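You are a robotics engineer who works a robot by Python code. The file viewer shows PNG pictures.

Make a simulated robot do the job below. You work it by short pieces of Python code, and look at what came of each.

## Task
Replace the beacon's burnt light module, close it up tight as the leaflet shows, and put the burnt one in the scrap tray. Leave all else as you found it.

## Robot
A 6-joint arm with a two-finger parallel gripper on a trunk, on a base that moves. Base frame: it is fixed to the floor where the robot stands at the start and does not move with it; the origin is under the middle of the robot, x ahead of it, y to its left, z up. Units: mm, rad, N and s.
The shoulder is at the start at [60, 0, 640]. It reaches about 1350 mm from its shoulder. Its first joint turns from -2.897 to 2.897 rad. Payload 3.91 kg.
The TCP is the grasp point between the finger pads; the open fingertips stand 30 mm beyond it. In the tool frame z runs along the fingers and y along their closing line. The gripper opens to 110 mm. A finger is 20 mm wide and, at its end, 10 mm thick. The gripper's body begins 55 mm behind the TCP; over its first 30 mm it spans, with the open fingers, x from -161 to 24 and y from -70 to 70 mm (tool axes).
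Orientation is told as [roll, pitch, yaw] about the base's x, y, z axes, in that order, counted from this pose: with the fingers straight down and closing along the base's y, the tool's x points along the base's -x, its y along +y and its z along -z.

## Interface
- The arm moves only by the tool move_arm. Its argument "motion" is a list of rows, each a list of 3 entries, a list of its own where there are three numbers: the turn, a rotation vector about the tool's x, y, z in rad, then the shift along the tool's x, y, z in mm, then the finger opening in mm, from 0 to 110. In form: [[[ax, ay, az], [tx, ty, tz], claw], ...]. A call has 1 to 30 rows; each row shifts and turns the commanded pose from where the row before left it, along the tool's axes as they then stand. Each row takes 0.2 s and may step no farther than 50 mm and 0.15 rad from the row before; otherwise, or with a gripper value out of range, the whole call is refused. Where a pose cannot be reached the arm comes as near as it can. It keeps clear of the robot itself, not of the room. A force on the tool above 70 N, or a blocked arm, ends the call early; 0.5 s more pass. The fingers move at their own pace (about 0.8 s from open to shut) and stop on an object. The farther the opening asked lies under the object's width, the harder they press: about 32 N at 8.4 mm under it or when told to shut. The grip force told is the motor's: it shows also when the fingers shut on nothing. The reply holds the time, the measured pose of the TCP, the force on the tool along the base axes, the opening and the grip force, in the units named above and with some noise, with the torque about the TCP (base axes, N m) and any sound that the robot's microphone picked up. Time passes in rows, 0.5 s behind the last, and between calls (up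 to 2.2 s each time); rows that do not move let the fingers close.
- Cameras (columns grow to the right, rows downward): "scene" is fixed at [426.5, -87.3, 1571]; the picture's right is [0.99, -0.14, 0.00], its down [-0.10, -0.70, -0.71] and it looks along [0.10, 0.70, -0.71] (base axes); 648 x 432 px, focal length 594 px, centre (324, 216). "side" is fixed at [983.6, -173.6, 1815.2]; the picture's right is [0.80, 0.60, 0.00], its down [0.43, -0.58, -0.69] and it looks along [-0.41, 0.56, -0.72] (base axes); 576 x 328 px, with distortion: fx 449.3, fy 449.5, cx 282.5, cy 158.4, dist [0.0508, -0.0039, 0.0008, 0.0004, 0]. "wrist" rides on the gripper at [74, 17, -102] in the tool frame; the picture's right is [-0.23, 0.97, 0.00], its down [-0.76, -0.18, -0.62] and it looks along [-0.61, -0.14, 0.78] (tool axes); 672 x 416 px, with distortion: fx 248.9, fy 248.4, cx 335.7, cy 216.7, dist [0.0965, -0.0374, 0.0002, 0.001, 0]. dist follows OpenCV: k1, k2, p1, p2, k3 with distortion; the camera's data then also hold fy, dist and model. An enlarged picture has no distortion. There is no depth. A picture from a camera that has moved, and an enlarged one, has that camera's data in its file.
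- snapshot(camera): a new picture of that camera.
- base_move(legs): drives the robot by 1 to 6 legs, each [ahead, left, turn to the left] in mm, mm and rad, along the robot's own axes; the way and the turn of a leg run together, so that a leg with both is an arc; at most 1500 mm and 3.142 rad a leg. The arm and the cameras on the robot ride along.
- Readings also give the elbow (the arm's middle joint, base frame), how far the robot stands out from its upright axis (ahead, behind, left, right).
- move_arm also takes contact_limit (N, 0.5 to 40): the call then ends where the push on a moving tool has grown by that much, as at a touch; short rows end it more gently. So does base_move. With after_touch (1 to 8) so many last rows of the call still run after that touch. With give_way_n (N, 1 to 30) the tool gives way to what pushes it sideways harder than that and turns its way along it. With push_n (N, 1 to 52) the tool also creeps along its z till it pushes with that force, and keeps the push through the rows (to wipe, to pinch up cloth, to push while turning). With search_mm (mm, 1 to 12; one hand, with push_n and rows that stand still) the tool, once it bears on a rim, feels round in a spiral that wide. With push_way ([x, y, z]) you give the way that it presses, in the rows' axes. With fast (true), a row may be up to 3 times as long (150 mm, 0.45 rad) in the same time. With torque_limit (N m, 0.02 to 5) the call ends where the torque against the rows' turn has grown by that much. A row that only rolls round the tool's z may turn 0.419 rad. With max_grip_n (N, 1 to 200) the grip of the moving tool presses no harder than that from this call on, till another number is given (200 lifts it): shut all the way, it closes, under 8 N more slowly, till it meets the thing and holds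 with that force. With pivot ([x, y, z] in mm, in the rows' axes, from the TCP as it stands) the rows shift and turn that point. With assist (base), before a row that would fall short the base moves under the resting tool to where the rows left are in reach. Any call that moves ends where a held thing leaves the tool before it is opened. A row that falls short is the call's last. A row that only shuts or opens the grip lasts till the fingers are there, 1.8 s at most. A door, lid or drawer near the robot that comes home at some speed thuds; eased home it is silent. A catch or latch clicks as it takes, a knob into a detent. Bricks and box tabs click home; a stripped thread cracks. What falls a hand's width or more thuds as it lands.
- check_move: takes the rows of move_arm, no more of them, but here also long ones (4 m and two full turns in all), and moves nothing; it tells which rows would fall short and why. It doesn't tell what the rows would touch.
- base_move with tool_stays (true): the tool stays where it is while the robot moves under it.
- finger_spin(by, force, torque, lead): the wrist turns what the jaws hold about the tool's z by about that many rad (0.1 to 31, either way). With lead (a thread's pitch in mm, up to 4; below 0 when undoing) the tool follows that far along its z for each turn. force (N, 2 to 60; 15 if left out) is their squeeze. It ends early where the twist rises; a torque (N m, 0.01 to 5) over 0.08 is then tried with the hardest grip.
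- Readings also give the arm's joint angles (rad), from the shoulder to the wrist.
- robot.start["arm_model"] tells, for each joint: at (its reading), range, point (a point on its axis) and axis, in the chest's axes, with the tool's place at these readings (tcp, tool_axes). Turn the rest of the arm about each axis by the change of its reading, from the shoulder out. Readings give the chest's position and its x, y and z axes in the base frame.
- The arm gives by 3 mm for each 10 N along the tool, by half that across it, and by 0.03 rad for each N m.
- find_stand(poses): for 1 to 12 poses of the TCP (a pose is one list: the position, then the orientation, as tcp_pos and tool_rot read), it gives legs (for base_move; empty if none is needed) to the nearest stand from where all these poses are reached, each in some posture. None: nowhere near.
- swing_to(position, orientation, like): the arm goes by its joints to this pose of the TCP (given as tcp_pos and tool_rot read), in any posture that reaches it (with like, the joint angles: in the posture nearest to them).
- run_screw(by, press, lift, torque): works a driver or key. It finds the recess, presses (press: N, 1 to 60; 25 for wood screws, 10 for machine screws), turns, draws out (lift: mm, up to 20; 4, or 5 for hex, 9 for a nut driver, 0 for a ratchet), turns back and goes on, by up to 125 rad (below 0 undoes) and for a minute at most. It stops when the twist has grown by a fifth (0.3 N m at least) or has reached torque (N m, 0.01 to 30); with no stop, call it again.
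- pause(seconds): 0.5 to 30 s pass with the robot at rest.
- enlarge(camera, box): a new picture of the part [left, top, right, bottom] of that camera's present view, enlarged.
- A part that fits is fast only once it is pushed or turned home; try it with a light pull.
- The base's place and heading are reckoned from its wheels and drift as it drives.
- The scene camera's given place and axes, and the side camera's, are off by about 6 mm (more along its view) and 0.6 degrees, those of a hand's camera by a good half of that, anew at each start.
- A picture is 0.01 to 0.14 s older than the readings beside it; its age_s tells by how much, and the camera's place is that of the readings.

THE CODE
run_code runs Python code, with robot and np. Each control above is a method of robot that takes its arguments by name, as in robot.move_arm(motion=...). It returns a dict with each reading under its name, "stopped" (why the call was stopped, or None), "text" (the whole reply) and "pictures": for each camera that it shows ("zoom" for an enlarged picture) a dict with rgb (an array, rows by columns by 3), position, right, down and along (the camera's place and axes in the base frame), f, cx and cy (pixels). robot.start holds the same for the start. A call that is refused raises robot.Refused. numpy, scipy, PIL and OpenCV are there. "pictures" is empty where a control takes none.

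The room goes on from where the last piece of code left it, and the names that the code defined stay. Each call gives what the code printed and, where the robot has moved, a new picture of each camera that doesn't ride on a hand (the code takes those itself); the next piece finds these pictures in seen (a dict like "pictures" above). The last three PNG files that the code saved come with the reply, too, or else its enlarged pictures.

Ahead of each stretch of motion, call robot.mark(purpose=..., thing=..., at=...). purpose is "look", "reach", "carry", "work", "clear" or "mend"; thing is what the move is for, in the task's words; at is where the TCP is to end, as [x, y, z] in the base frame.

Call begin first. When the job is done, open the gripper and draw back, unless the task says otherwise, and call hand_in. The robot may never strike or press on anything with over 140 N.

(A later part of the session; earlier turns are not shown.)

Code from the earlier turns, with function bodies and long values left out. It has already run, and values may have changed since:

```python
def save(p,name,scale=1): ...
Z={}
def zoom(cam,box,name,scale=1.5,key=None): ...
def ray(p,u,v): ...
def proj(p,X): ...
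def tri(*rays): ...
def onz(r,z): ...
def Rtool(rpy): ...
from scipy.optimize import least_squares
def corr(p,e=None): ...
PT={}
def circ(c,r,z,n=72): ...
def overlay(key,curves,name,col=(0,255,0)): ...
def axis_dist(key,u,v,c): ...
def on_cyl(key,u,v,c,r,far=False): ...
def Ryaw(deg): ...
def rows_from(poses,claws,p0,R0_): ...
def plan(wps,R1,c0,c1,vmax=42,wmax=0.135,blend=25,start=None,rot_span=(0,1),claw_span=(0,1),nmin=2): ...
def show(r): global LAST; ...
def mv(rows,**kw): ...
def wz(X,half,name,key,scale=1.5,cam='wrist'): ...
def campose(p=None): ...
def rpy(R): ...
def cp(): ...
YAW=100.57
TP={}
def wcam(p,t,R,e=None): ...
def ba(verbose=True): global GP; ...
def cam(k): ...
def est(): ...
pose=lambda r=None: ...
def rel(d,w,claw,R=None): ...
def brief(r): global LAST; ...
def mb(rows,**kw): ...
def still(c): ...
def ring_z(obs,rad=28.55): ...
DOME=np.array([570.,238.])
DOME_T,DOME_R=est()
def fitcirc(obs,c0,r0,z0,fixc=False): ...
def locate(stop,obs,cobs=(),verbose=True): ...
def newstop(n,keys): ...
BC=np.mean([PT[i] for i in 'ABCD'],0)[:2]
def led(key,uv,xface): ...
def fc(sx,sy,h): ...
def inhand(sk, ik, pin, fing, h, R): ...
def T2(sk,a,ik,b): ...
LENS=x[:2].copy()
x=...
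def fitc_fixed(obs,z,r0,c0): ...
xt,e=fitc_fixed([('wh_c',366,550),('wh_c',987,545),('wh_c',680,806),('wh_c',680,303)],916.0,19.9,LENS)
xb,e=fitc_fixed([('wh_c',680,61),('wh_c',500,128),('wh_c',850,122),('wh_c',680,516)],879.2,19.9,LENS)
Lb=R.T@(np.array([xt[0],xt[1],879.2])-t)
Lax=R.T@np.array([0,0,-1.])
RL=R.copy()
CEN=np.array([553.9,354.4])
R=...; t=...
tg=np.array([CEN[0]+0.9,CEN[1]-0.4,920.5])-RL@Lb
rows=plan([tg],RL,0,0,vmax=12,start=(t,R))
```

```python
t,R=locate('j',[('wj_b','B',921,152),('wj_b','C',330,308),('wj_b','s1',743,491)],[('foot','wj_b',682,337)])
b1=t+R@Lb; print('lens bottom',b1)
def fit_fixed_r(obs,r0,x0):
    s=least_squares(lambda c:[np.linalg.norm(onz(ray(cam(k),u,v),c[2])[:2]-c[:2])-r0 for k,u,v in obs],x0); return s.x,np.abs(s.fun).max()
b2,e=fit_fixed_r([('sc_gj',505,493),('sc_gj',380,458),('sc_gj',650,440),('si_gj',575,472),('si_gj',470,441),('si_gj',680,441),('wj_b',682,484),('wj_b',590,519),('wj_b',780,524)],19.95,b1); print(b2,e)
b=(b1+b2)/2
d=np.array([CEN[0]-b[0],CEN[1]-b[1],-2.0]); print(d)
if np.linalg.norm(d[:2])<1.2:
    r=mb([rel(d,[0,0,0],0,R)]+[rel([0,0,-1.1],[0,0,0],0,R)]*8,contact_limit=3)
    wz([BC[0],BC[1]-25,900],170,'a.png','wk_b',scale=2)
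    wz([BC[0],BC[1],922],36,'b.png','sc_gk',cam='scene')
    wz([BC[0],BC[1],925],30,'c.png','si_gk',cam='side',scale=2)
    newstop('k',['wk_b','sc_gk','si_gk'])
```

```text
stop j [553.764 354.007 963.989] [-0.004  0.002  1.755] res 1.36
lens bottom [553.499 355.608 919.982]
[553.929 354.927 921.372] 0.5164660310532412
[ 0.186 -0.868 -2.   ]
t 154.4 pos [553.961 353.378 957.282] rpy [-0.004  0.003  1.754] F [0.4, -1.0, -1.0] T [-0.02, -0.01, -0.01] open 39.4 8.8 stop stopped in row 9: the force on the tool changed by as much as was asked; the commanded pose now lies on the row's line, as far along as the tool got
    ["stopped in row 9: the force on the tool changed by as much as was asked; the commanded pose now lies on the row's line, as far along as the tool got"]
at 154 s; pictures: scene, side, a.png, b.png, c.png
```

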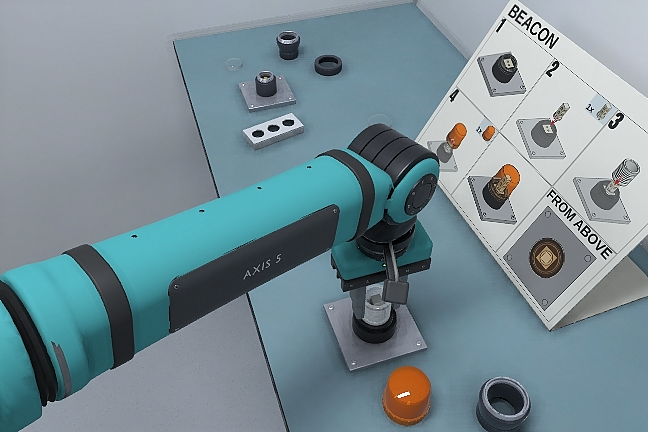

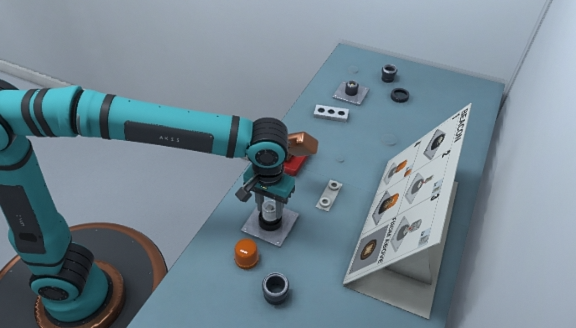

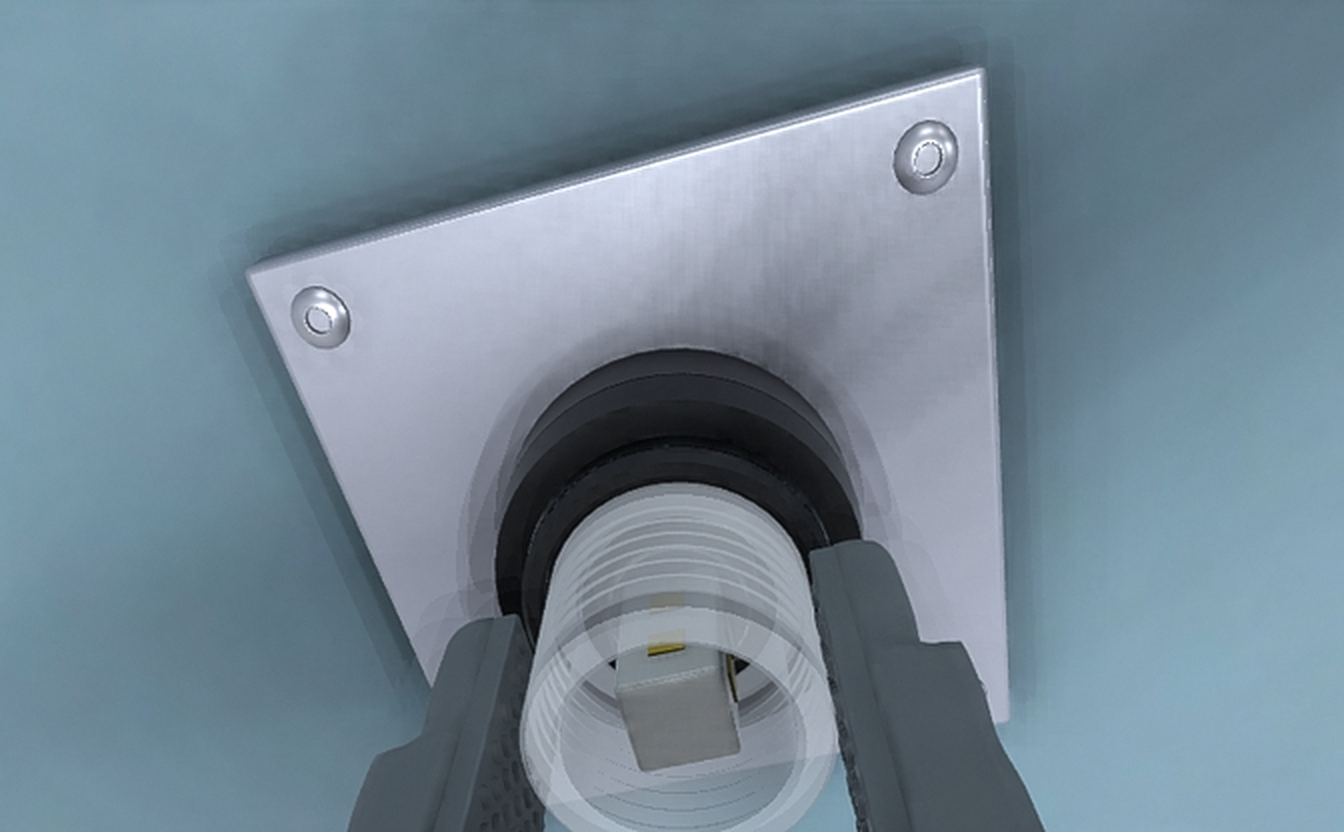

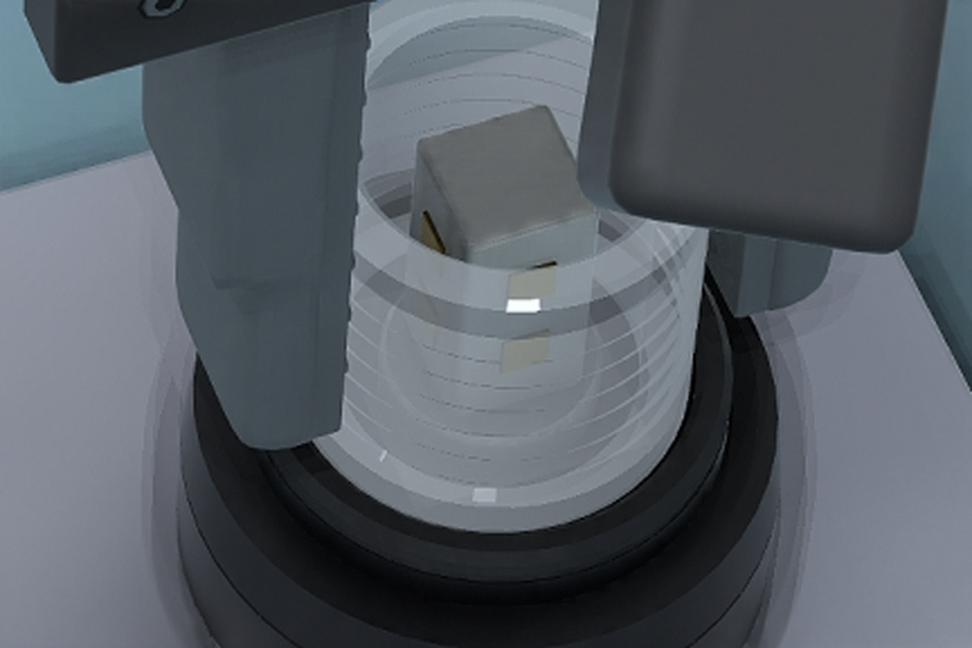

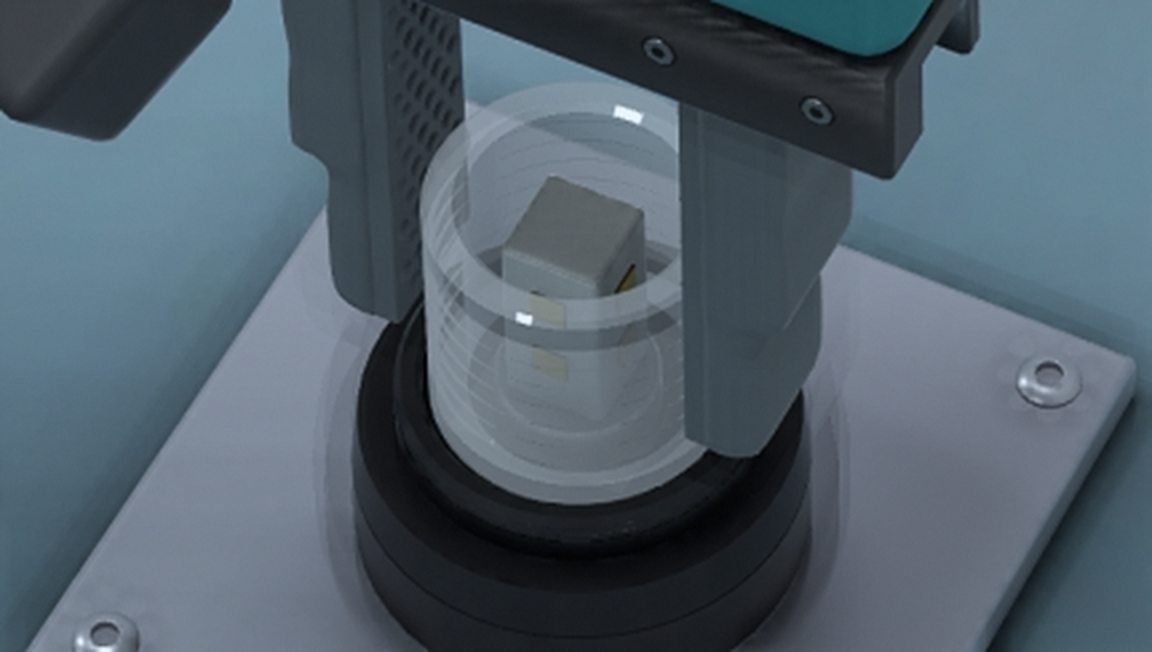

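```python
print('before',[on_cyl(k,u,v,CEN,r_,f)[2].round(2) for k,u,v,r_,f in [('sc_g3',490,348,15.7,False),('sc_g3',490,374,19.9,False),('si_g3',574,237,19.9,True),('si_g3',574,392,19.9,False),('si_g3',574,373,15.7,False)]])
print('now   ',[on_cyl(k,u,v,CEN,r_,f)[2].round(2) for k,u,v,r_,f in [('sc_gk',515,269,15.7,False),('sc_gk',515,313,19.9,False),('si_gk',578,81,19.9,True),('si_gk',575,330,19.9,False),('si_gk',577,296,15.7,False)]])
t,R=locate('k',[('wk_b','B',927,159),('wk_b','C',318,319)],[('foot','wk_b',680,349)]); print(t+R@Lb)
zz=[circ([553.8,354.3],19.9,950.2),circ([553.8,354.3],15.7,950.2)]
overlay('si_gk',zz,'a.png'); overlay('si_g3',zz,'b.png')
wz([DOME[0],DOME[1],905],54,'c.png','sc_dome',cam='scene')
```

```text
before [np.float64(951.18), np.float64(950.82), np.float64(949.89), np.float64(950.08), np.float64(950.8)]
now    [np.float64(952.82), np.float64(951.67), np.float64(951.29), np.float64(951.31), np.float64(952.74)]
stop k [554.097 353.745 957.722] [-0.004  0.003  1.754] res 1.65
[553.842 355.285 913.712]
at 154 s; pictures: a.png, b.png, c.png
```

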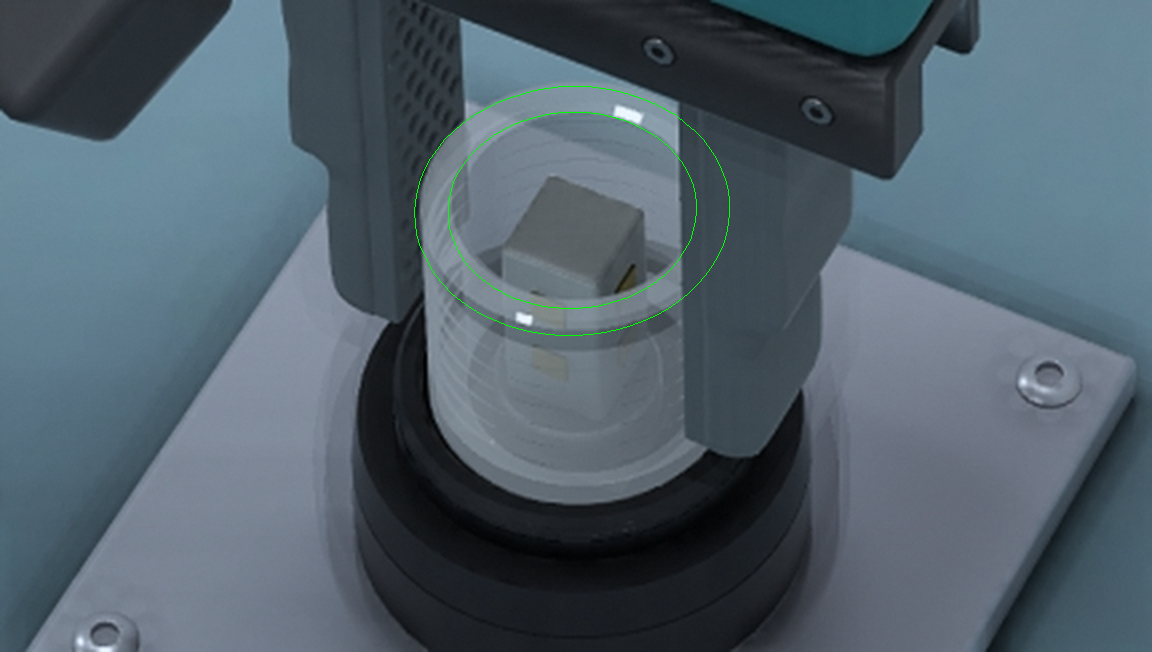

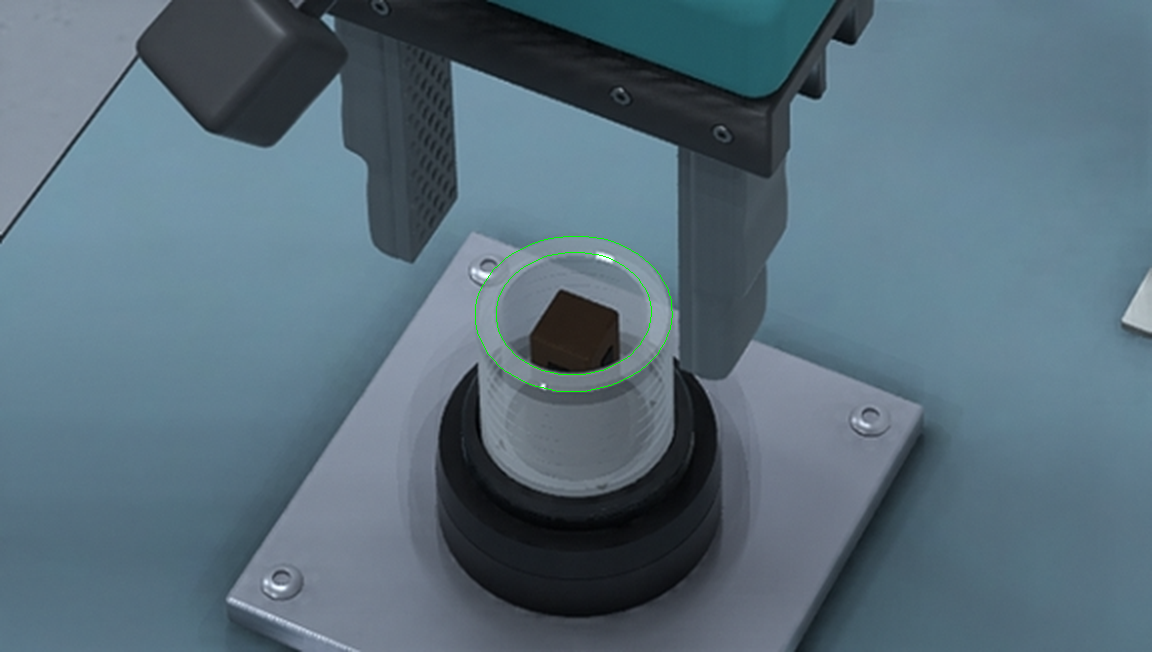

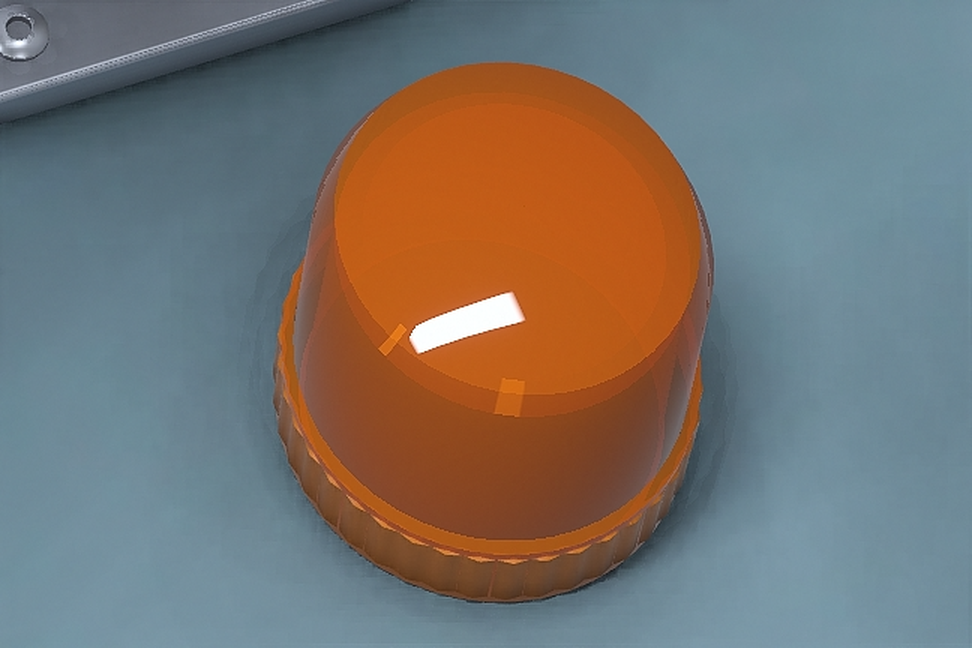

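```python
r=mb([rel([-0.2,-0.7,-0.6],[0,0,0],0,R)]+[rel([0,0,-0.9],[0,0,0],0,R)]*4,contact_limit=5)
wz([BC[0],BC[1],925],30,'c.png','si_t',cam='side',scale=2)
overlay('si_t',zz,'c.png')
wz([BC[0],BC[1],922],36,'b.png','sc_t',cam='scene')
overlay('sc_t',zz,'b.png')
```

```text
t 155.8 pos [554.807 352.706 957.335] rpy [-0.004  0.001  1.755] F [0.8, -0.9, 1.3] T [0.02, 0.02, -0.03] open 39.4 8.9 stop stopped in row 4: the force on the tool changed by as much as was asked; the commanded pose now lies on the row's line, as far along as the tool got
    ["stopped in row 4: the force on the tool changed by as much as was asked; the commanded pose now lies on the row's line, as far along as the tool got"]
at 156 s; pictures: scene, side, c.png, b.png
```

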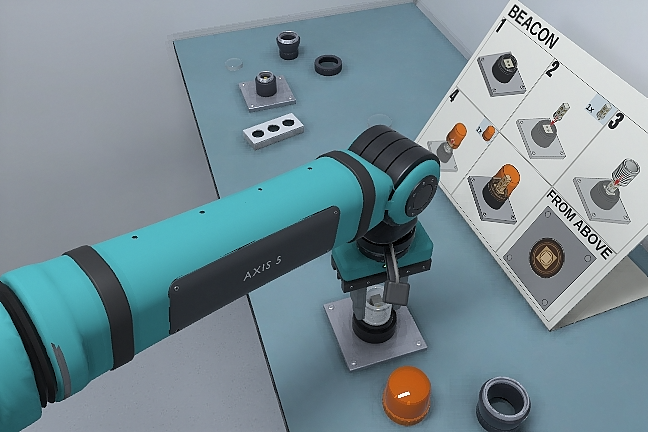

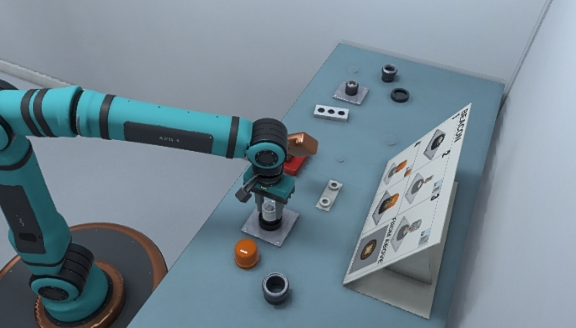

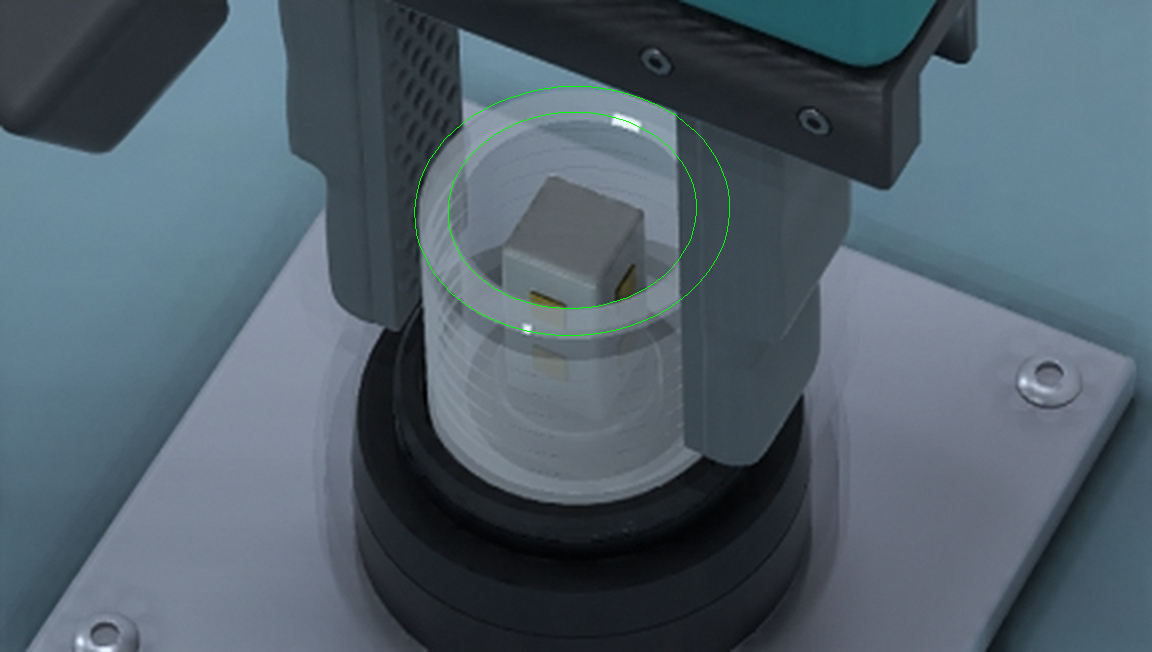

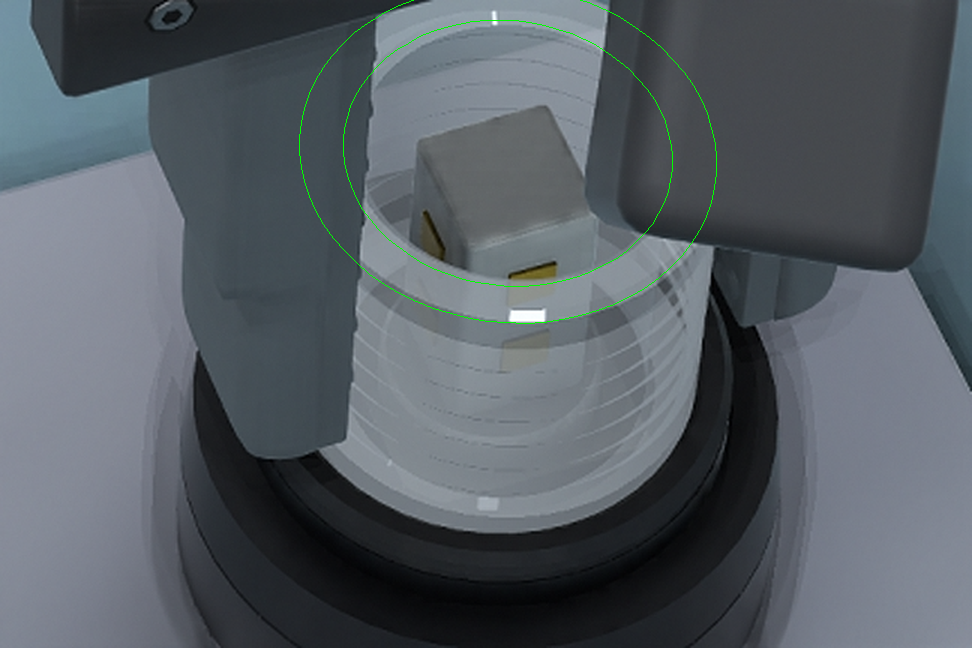

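```python
wz([DOME[0],DOME[1],905],48,'c.png','si_dome',cam='side',scale=2)
xd,e=fitc_fixed([('sc_dome',490,603),('sc_dome',345,539),('sc_dome',630,560),('sc_dome',280,425)],879.3,28.6,DOME); print(xd,e, DOME_T)
robot.mark(purpose='clear',thing="beacon's inner lens",at=[554,353,995])
r=mb([still(54)])
DOME=np.array([571.8,238.0])
robot.mark(purpose='reach',thing="beacon's dome",at=[float(DOME[0]),float(DOME[1]),912])
t,R=est()
rows=plan([[t[0],t[1],1006],[DOME[0],DOME[1],1006],[DOME[0],DOME[1],972]],Rtool([0,0.001,np.radians(YAW)]),54,76,vmax=36,blend=[18,28],claw_span=(0.1,0.6))
r=mb(rows)
wz([DOME[0],DOME[1]+10,900],150,'a.png','wl_b',scale=2)
wz([BC[0],BC[1],925],30,'b.png','si_t',cam='side',scale=2); overlay('si_t',zz,'b.png')
newstop('l',['wl_b'])
t,R=est(); print(proj(wcam(Z['wl_b'],t,R),[PT[n] for n in 'ABCD']))
save(Z['si_dome'],'c.png',2)
```

```text
[572.345 239.517  28.617] 0.06907982780106181 [571.052 238.013 912.098]
t 156.4 pos [554.557 352.854 956.845] rpy [-0.003  0.002  1.755] F [-0.2, -0.4, -1.1] T [-0.02, 0.01, -0.01] open 54.2 0.1 stop None
    ['mean force: [0.26, 0.05, 0.59]']
t 158.4 pos [570.586 237.03  972.057] rpy [-0.002 -0.002  1.756] F [-0.4, -0.5, 0.9] T [0.01, 0.0, -0.03] open 75.7 0.1 stop None
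[[990.823 893.585]
 [963.762 605.468]
 [521.525 684.021]
 [631.673 944.035]]
at 158 s; pictures: scene, side, a.png, b.png, c.png
```

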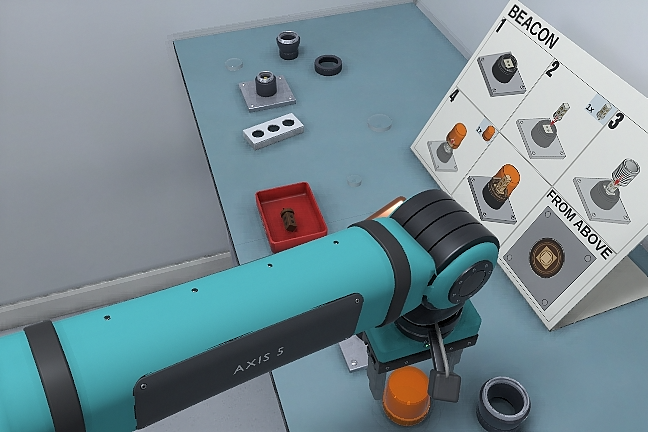

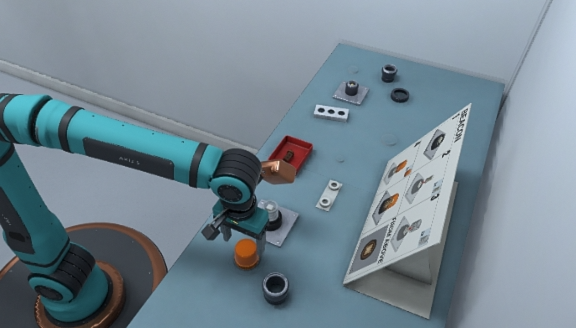

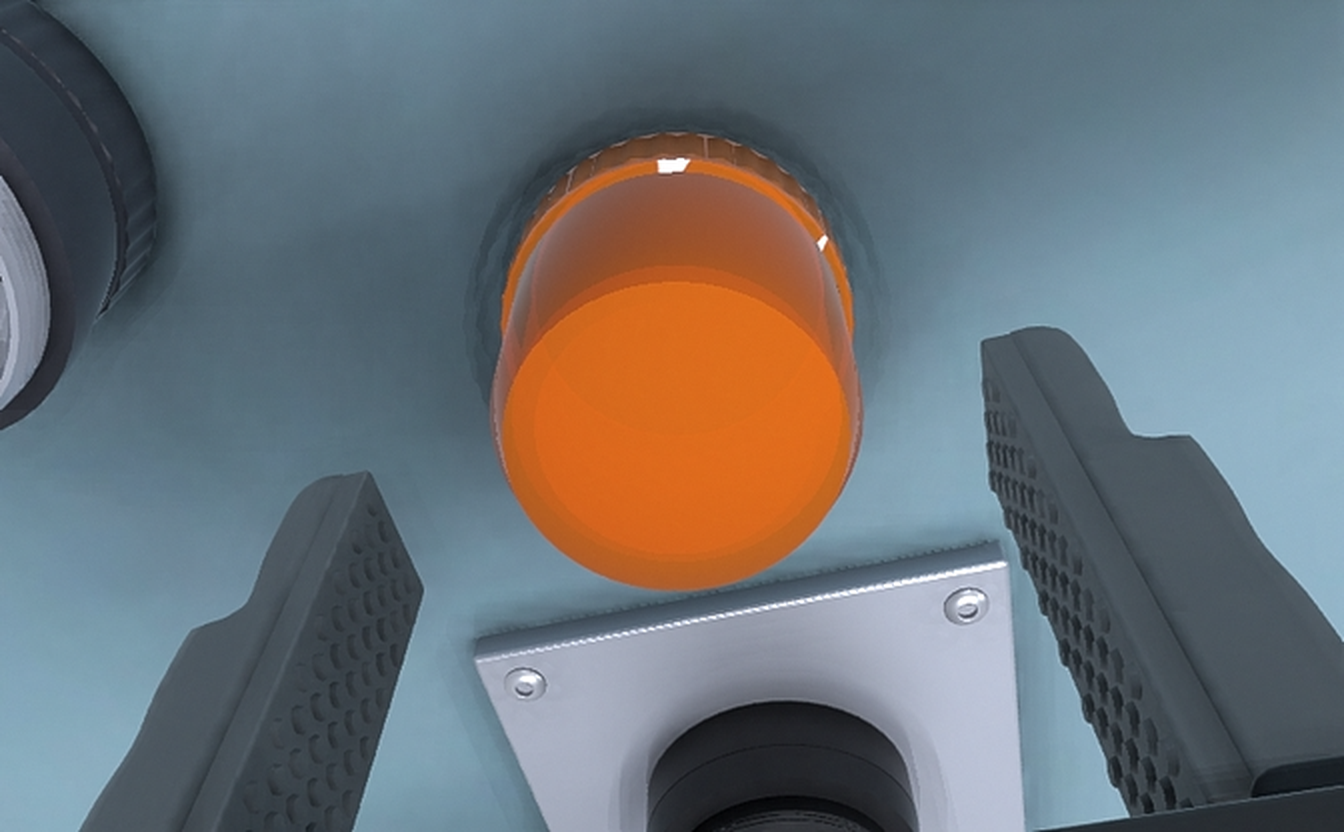

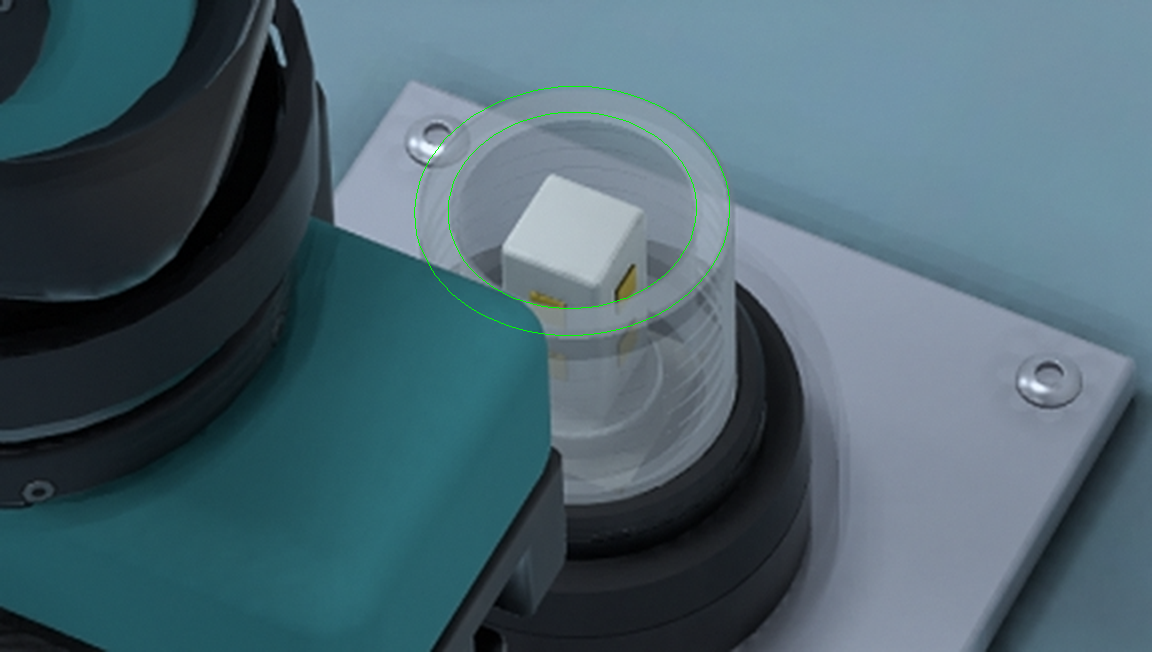

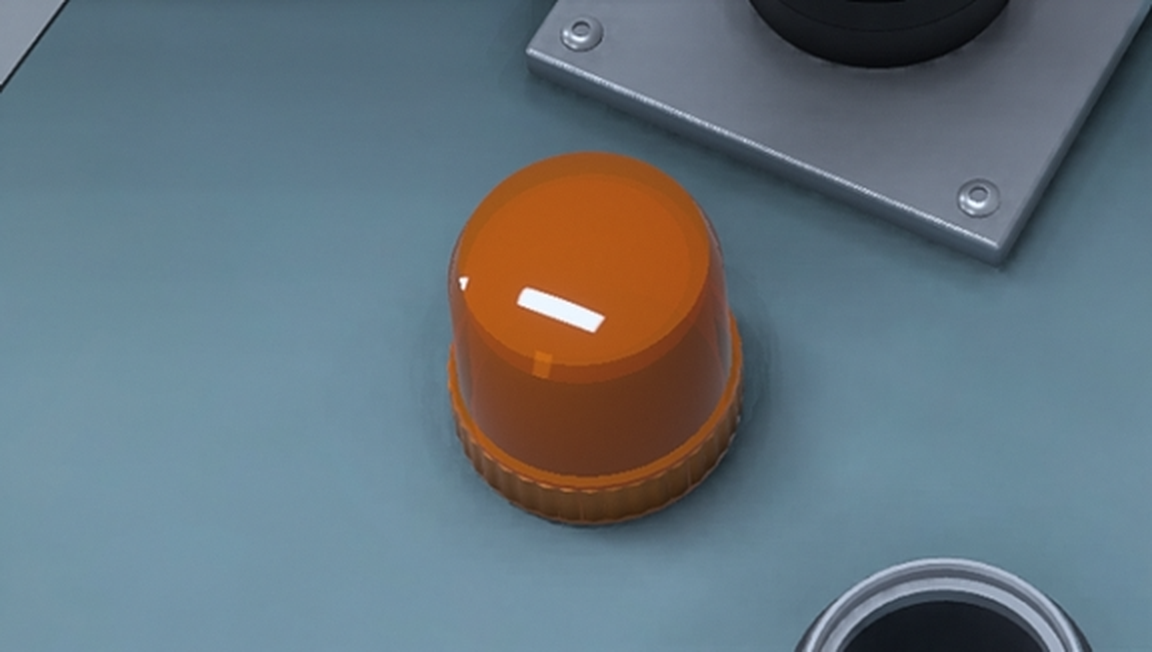

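```python
t,R=locate('l',[('wl_b','B',967,609),('wl_b','C',524,687)],[('foot','wl_b',780,700)])
xd,e=fit_fixed_r([('sc_dome',490,603),('sc_dome',345,539),('sc_dome',630,560),('sc_dome',280,425),('si_dome',590,525),('si_dome',500,494),('si_dome',690,488),('wl_b',680,132),('wl_b',590,157),('wl_b',770,162)],28.6,[572,239,879.3]); print(xd,e)
xt,e=fitc_fixed([('wl_b',493,412),('wl_b',862,410),('wl_b',677,591)],926.3,26.3,xd); print(xt,e)
DOME=(xd[:2]+xt[:2])/2
tg=np.array([DOME[0]+0.6,DOME[1]-0.3,912.6])
rows=plan([[tg[0],tg[1],952],tg],Rtool([0.001,0.002,np.radians(YAW)]),76,68,vmax=20,blend=8,start=(t,R),rot_span=(0,0.5))
r=mb(rows)
wz([DOME[0],DOME[1]+5,900],170,'a.png','wm_b',scale=2)
newstop('m',['wm_b'])
```

```text
stop l [571.053 236.607 971.609] [-0.002 -0.002  1.756] res 1.61
[572.109 239.797 879.54 ] 0.45814946820057045
[571.67  240.289  25.916] 2.842170943040401e-14
t 160.4 pos [573.245 240.494 913.85 ] rpy [0.004 0.001 1.754] F [-0.1, -0.4, -0.9] T [0.0, 0.04, -0.01] open 69.2 0.0 stop None
at 160 s; pictures: scene, side, a.png
```

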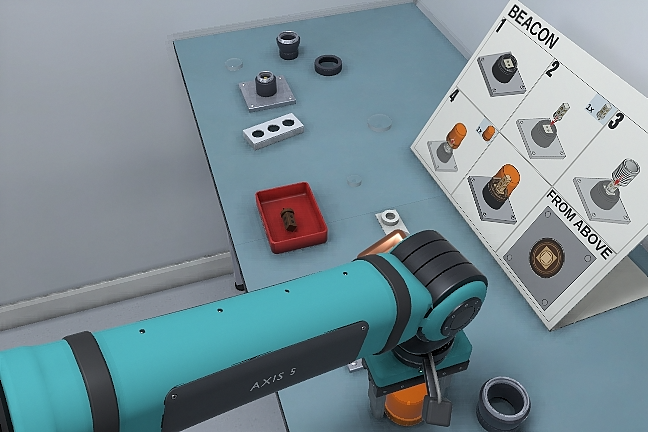

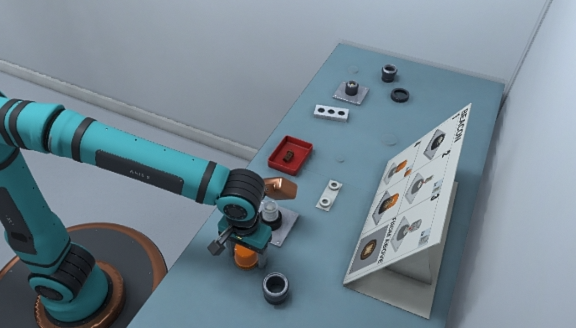

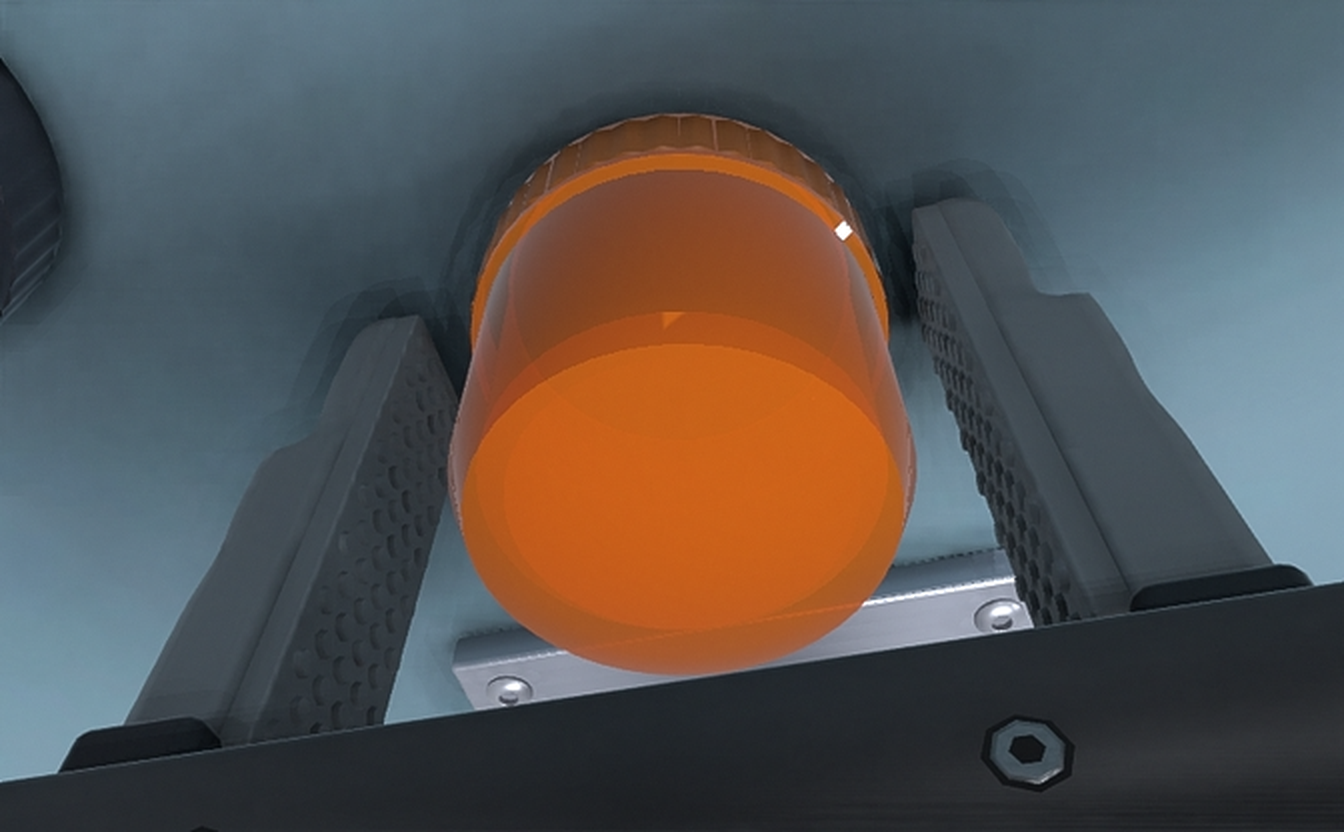

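```python
t,R=locate('m',[('wm_b','B',1001,620),('wm_b','C',510,695)])
def dome_in_tool(key,ringpts,toppts):
    c=wcam(Z[key],np.zeros(3),np.eye(3))
    def res(x):  # x: axis x,y ; z of ring bottom (tool frame)
        o=[np.linalg.norm(onz(ray(c,u,v),x[2])[:2]-x[:2])-28.55 for u,v in ringpts]
        o+=[np.linalg.norm(onz(ray(c,u,v),x[2]-46.9)[:2]-x[:2])-26.2 for u,v in toppts]
        return o
    s=least_squares(res,[0,0,33]); return s.x,np.abs(s.fun).max()
print('seated ref',dome_in_tool('w2_b',[(680,174),(560,209),(800,209)],[(413,585),(954,580),(500,758),(870,758)]),'expected',TP['2'][1].T@(np.r_[BC,909.35]-TP['2'][0]))
xd_,e=dome_in_tool('wm_b',[(680,113),(570,146),(790,145)],[(448,470),(916,465),(685,675),(520,618),(850,618)]); print(xd_,e,'from fixed',R.T@(np.r_[DOME,879.4]-t))
```

```text
stop m [573.121 240.412 913.647] [0.004 0.001 1.754] res 1.47
seated ref (array([ 0.055, -0.139, 31.648]), np.float64(0.39403025957480864)) expected [ 0.451  0.023 31.059]
[ 0.415  1.323 33.401] 0.6697358264362627 from fixed [ 0.11   1.153 34.252]
at 160 s; pictures: none, as the robot has not moved
```

```python
r=mb([[[0,0,0],[0.4,1.1,1.0],64],still(0)],max_grip_n=20)
wz([DOME[0],DOME[1]+5,900],170,'b.png','wn_b',scale=2); newstop('n',['wn_b'])
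t,R=est(); DOME_YAW0=rpy(R)[2]
Y0=198.0
Rd=Rtool([0,0,np.radians(Y0)])
robot.mark(purpose='carry',thing="beacon's dome",at=[553.9,354.4,947])
rows=plan([[t[0],t[1],1012],[CEN[0],CEN[1],1012],[CEN[0],CEN[1],992]],Rd,0,0,vmax=32,blend=[40,14],rot_span=(0.1,0.92))
print(len(rows),robot.check_move(motion=rows)['text'])
r=mv(rows)
wz([BC[0],BC[1],905],170,'a.png','wo_b',scale=2)
wz([BC[0],BC[1],955],44,'c.png','si_go',cam='side',scale=2)
newstop('o',['wo_b','si_go'])
t,R=est(); print(t,rpy(R)); print(proj(wcam(Z['wo_b'],t,R),[PT[n] for n in ['A','B','C','D']]))
```

```text
t 161.5 pos [570.898 239.771 913.091] rpy [0.006 0.002 1.754] F [-0.4, 1.2, 1.1] T [0.03, -0.05, 0.0] open 56.2 19.2 stop None
19 every row is in reach
time_s: 165.8
tcp_pos: [554.0, 357.4, 991.7]
tool_rot: [-0.004, 0.004, -2.828]
wrist_force: [0.3, -0.2, 1.0]
ft_torque: [0.04, 0.0, 0.0]
opening: 56.2
grasp_force: 18.2
joint angles: [-0.625, 0.017, 0.0, 1.698, 0.002, 1.419, -2.831]
elbow: [105.5, 35.1, 1231.5]
joints allow a turn about the tool's z of: [5.76, -0.175]
robot x, y, heading: [2.6, 1.2, 0.003]
stands out: [654.0, 305.0, 418.0, 305.0]
chest position: [62.1, 0.1, 640.2]
chest axes: [[1.0, 0.0, -0.0027], [0.0, 1.0, -0.0013], [0.0027, 0.0013, 1.0]]
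[553.865 357.476 991.311] [-0.003  0.004 -2.828]
[[493.523 588.71 ]
 [897.261 554.78 ]
 [923.613  78.956]
 [388.838 140.457]]
at 166 s; pictures: scene, side, b.png, a.png, c.png
```

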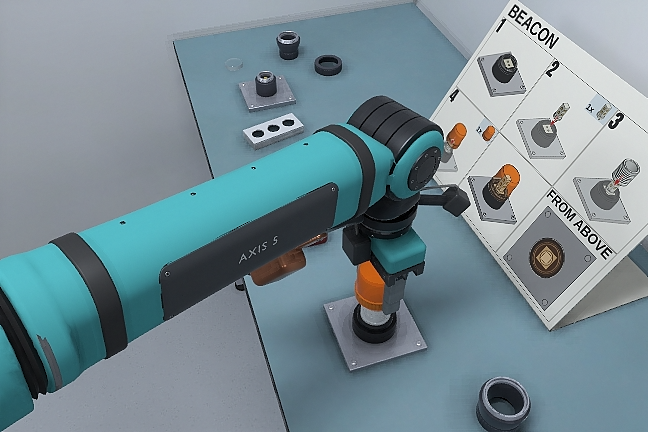

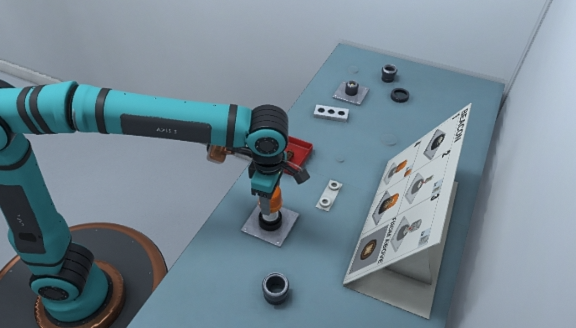

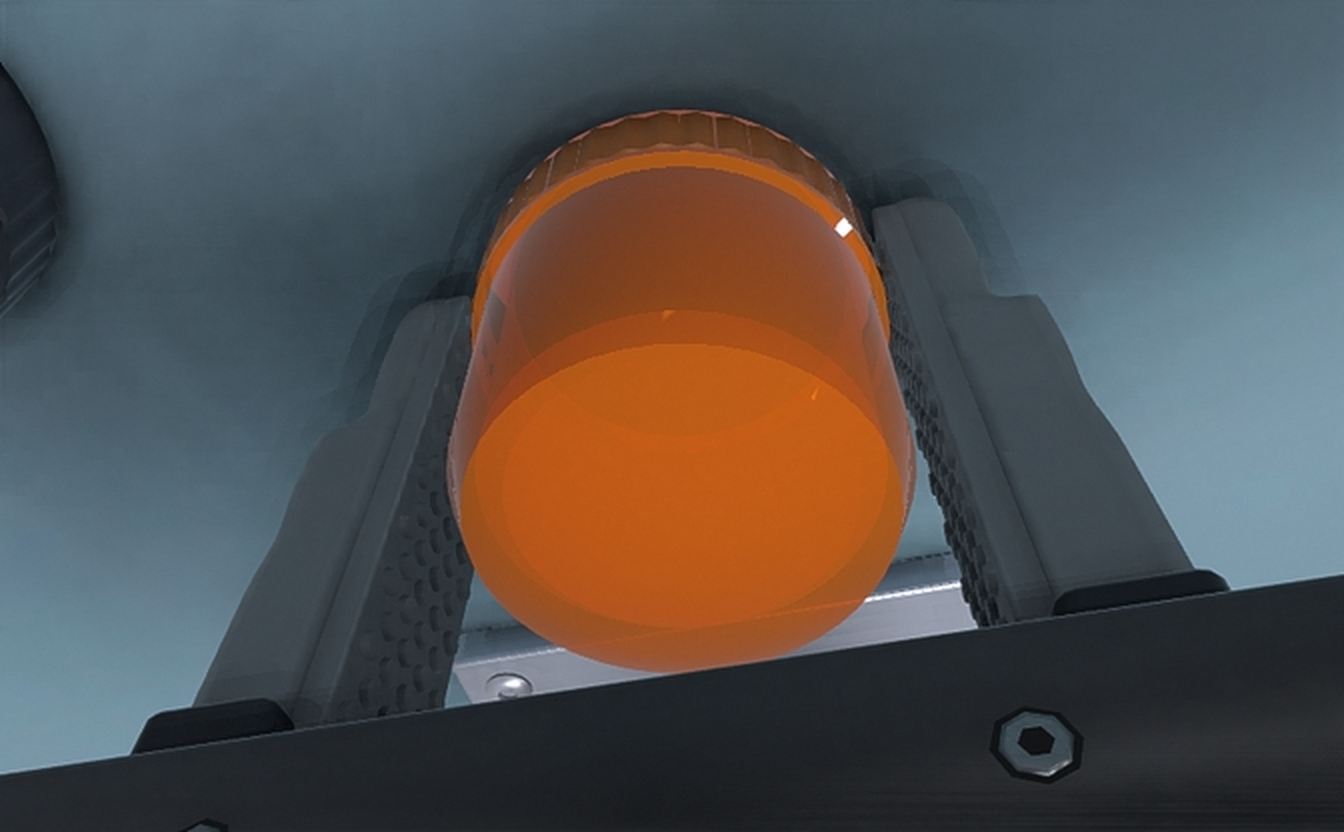

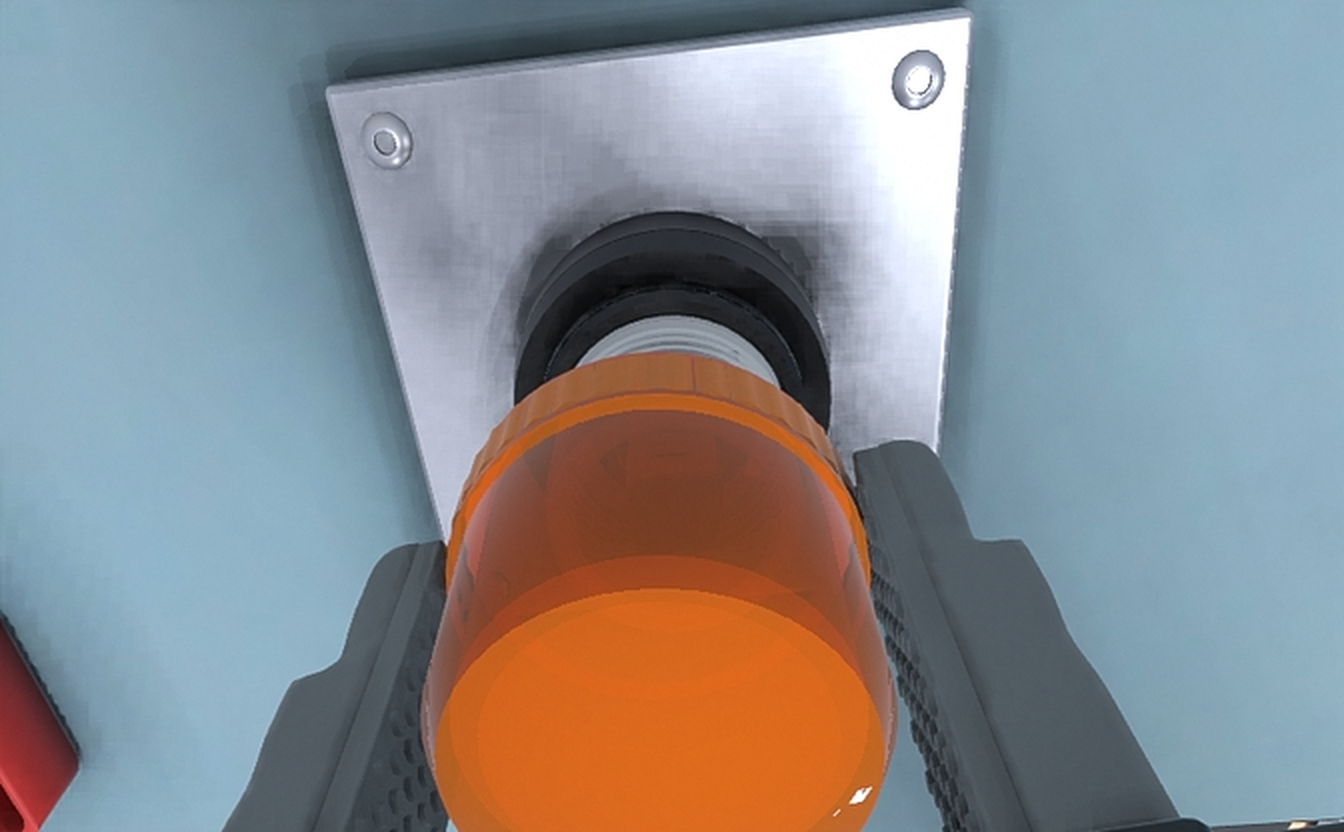

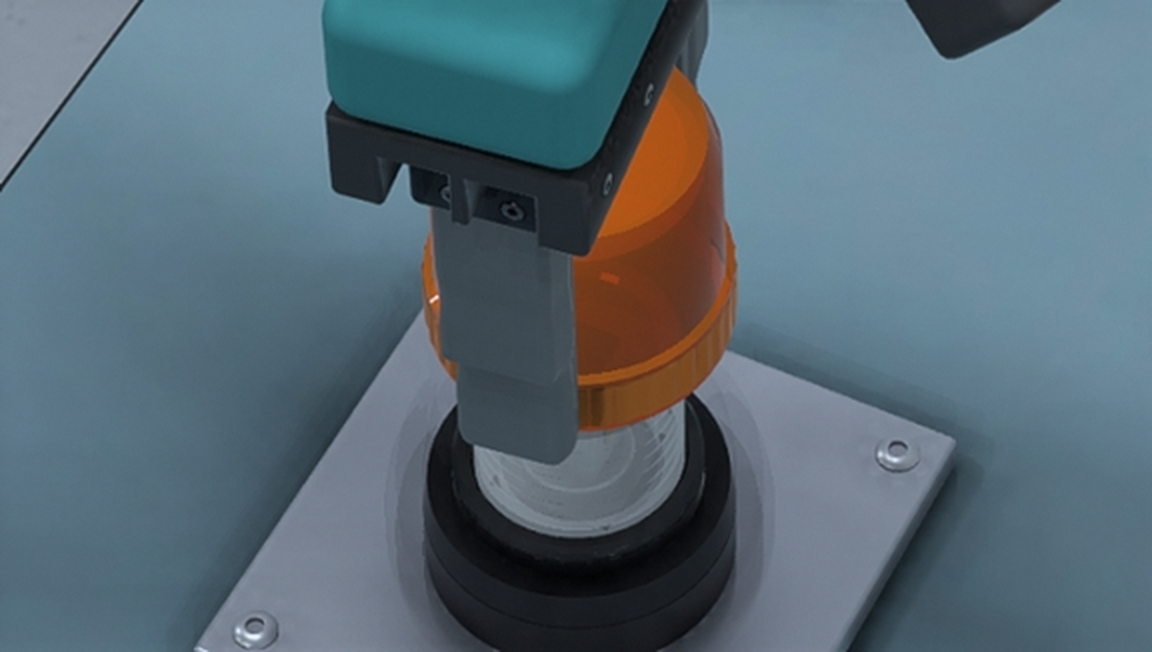

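```python
Db,e=dome_in_tool('wn_b',[(680,110),(570,143),(790,142)],[(447,468),(916,463),(685,673),(520,616),(850,616)]); print('dome in tool',Db,e)
t,R=locate('o',[('wo_b','C',919,80),('wo_b','D',385,142)],[('foot','wo_b',675,211)])
print('dome bottom',t+R@Db)
tg=np.array([CEN[0]+0.3,CEN[1]-0.2,921.0])-Rd@Db
rows=plan([[tg[0],tg[1],t[2]-6],tg],Rd,0,0,vmax=10,blend=3,start=(t,R),rot_span=(0,0.4))
r=mb(rows,contact_limit=4)
wz([BC[0],BC[1],900],190,'a.png','wp_b',scale=2)
wz([BC[0],BC[1],920],44,'b.png','sc_gp',cam='scene')
wz([BC[0],BC[1],925],36,'c.png','si_gp',cam='side',scale=2)
newstop('p',['wp_b','si_gp','sc_gp'])
```

```text
dome in tool [-0.327  0.266 33.132] 0.7009803131808319
stop o [554.112 356.87  991.294] [-0.003  0.004 -2.828] res 0.85
dome bottom [553.985 356.651 958.16 ]
t 168.0 pos [554.423 354.001 952.307] rpy [-0.002  0.004 -2.828] F [0.7, 0.1, -0.8] T [0.02, -0.01, 0.01] open 56.2 19.0 stop None
at 168 s; pictures: scene, side, a.png, b.png, c.png
```

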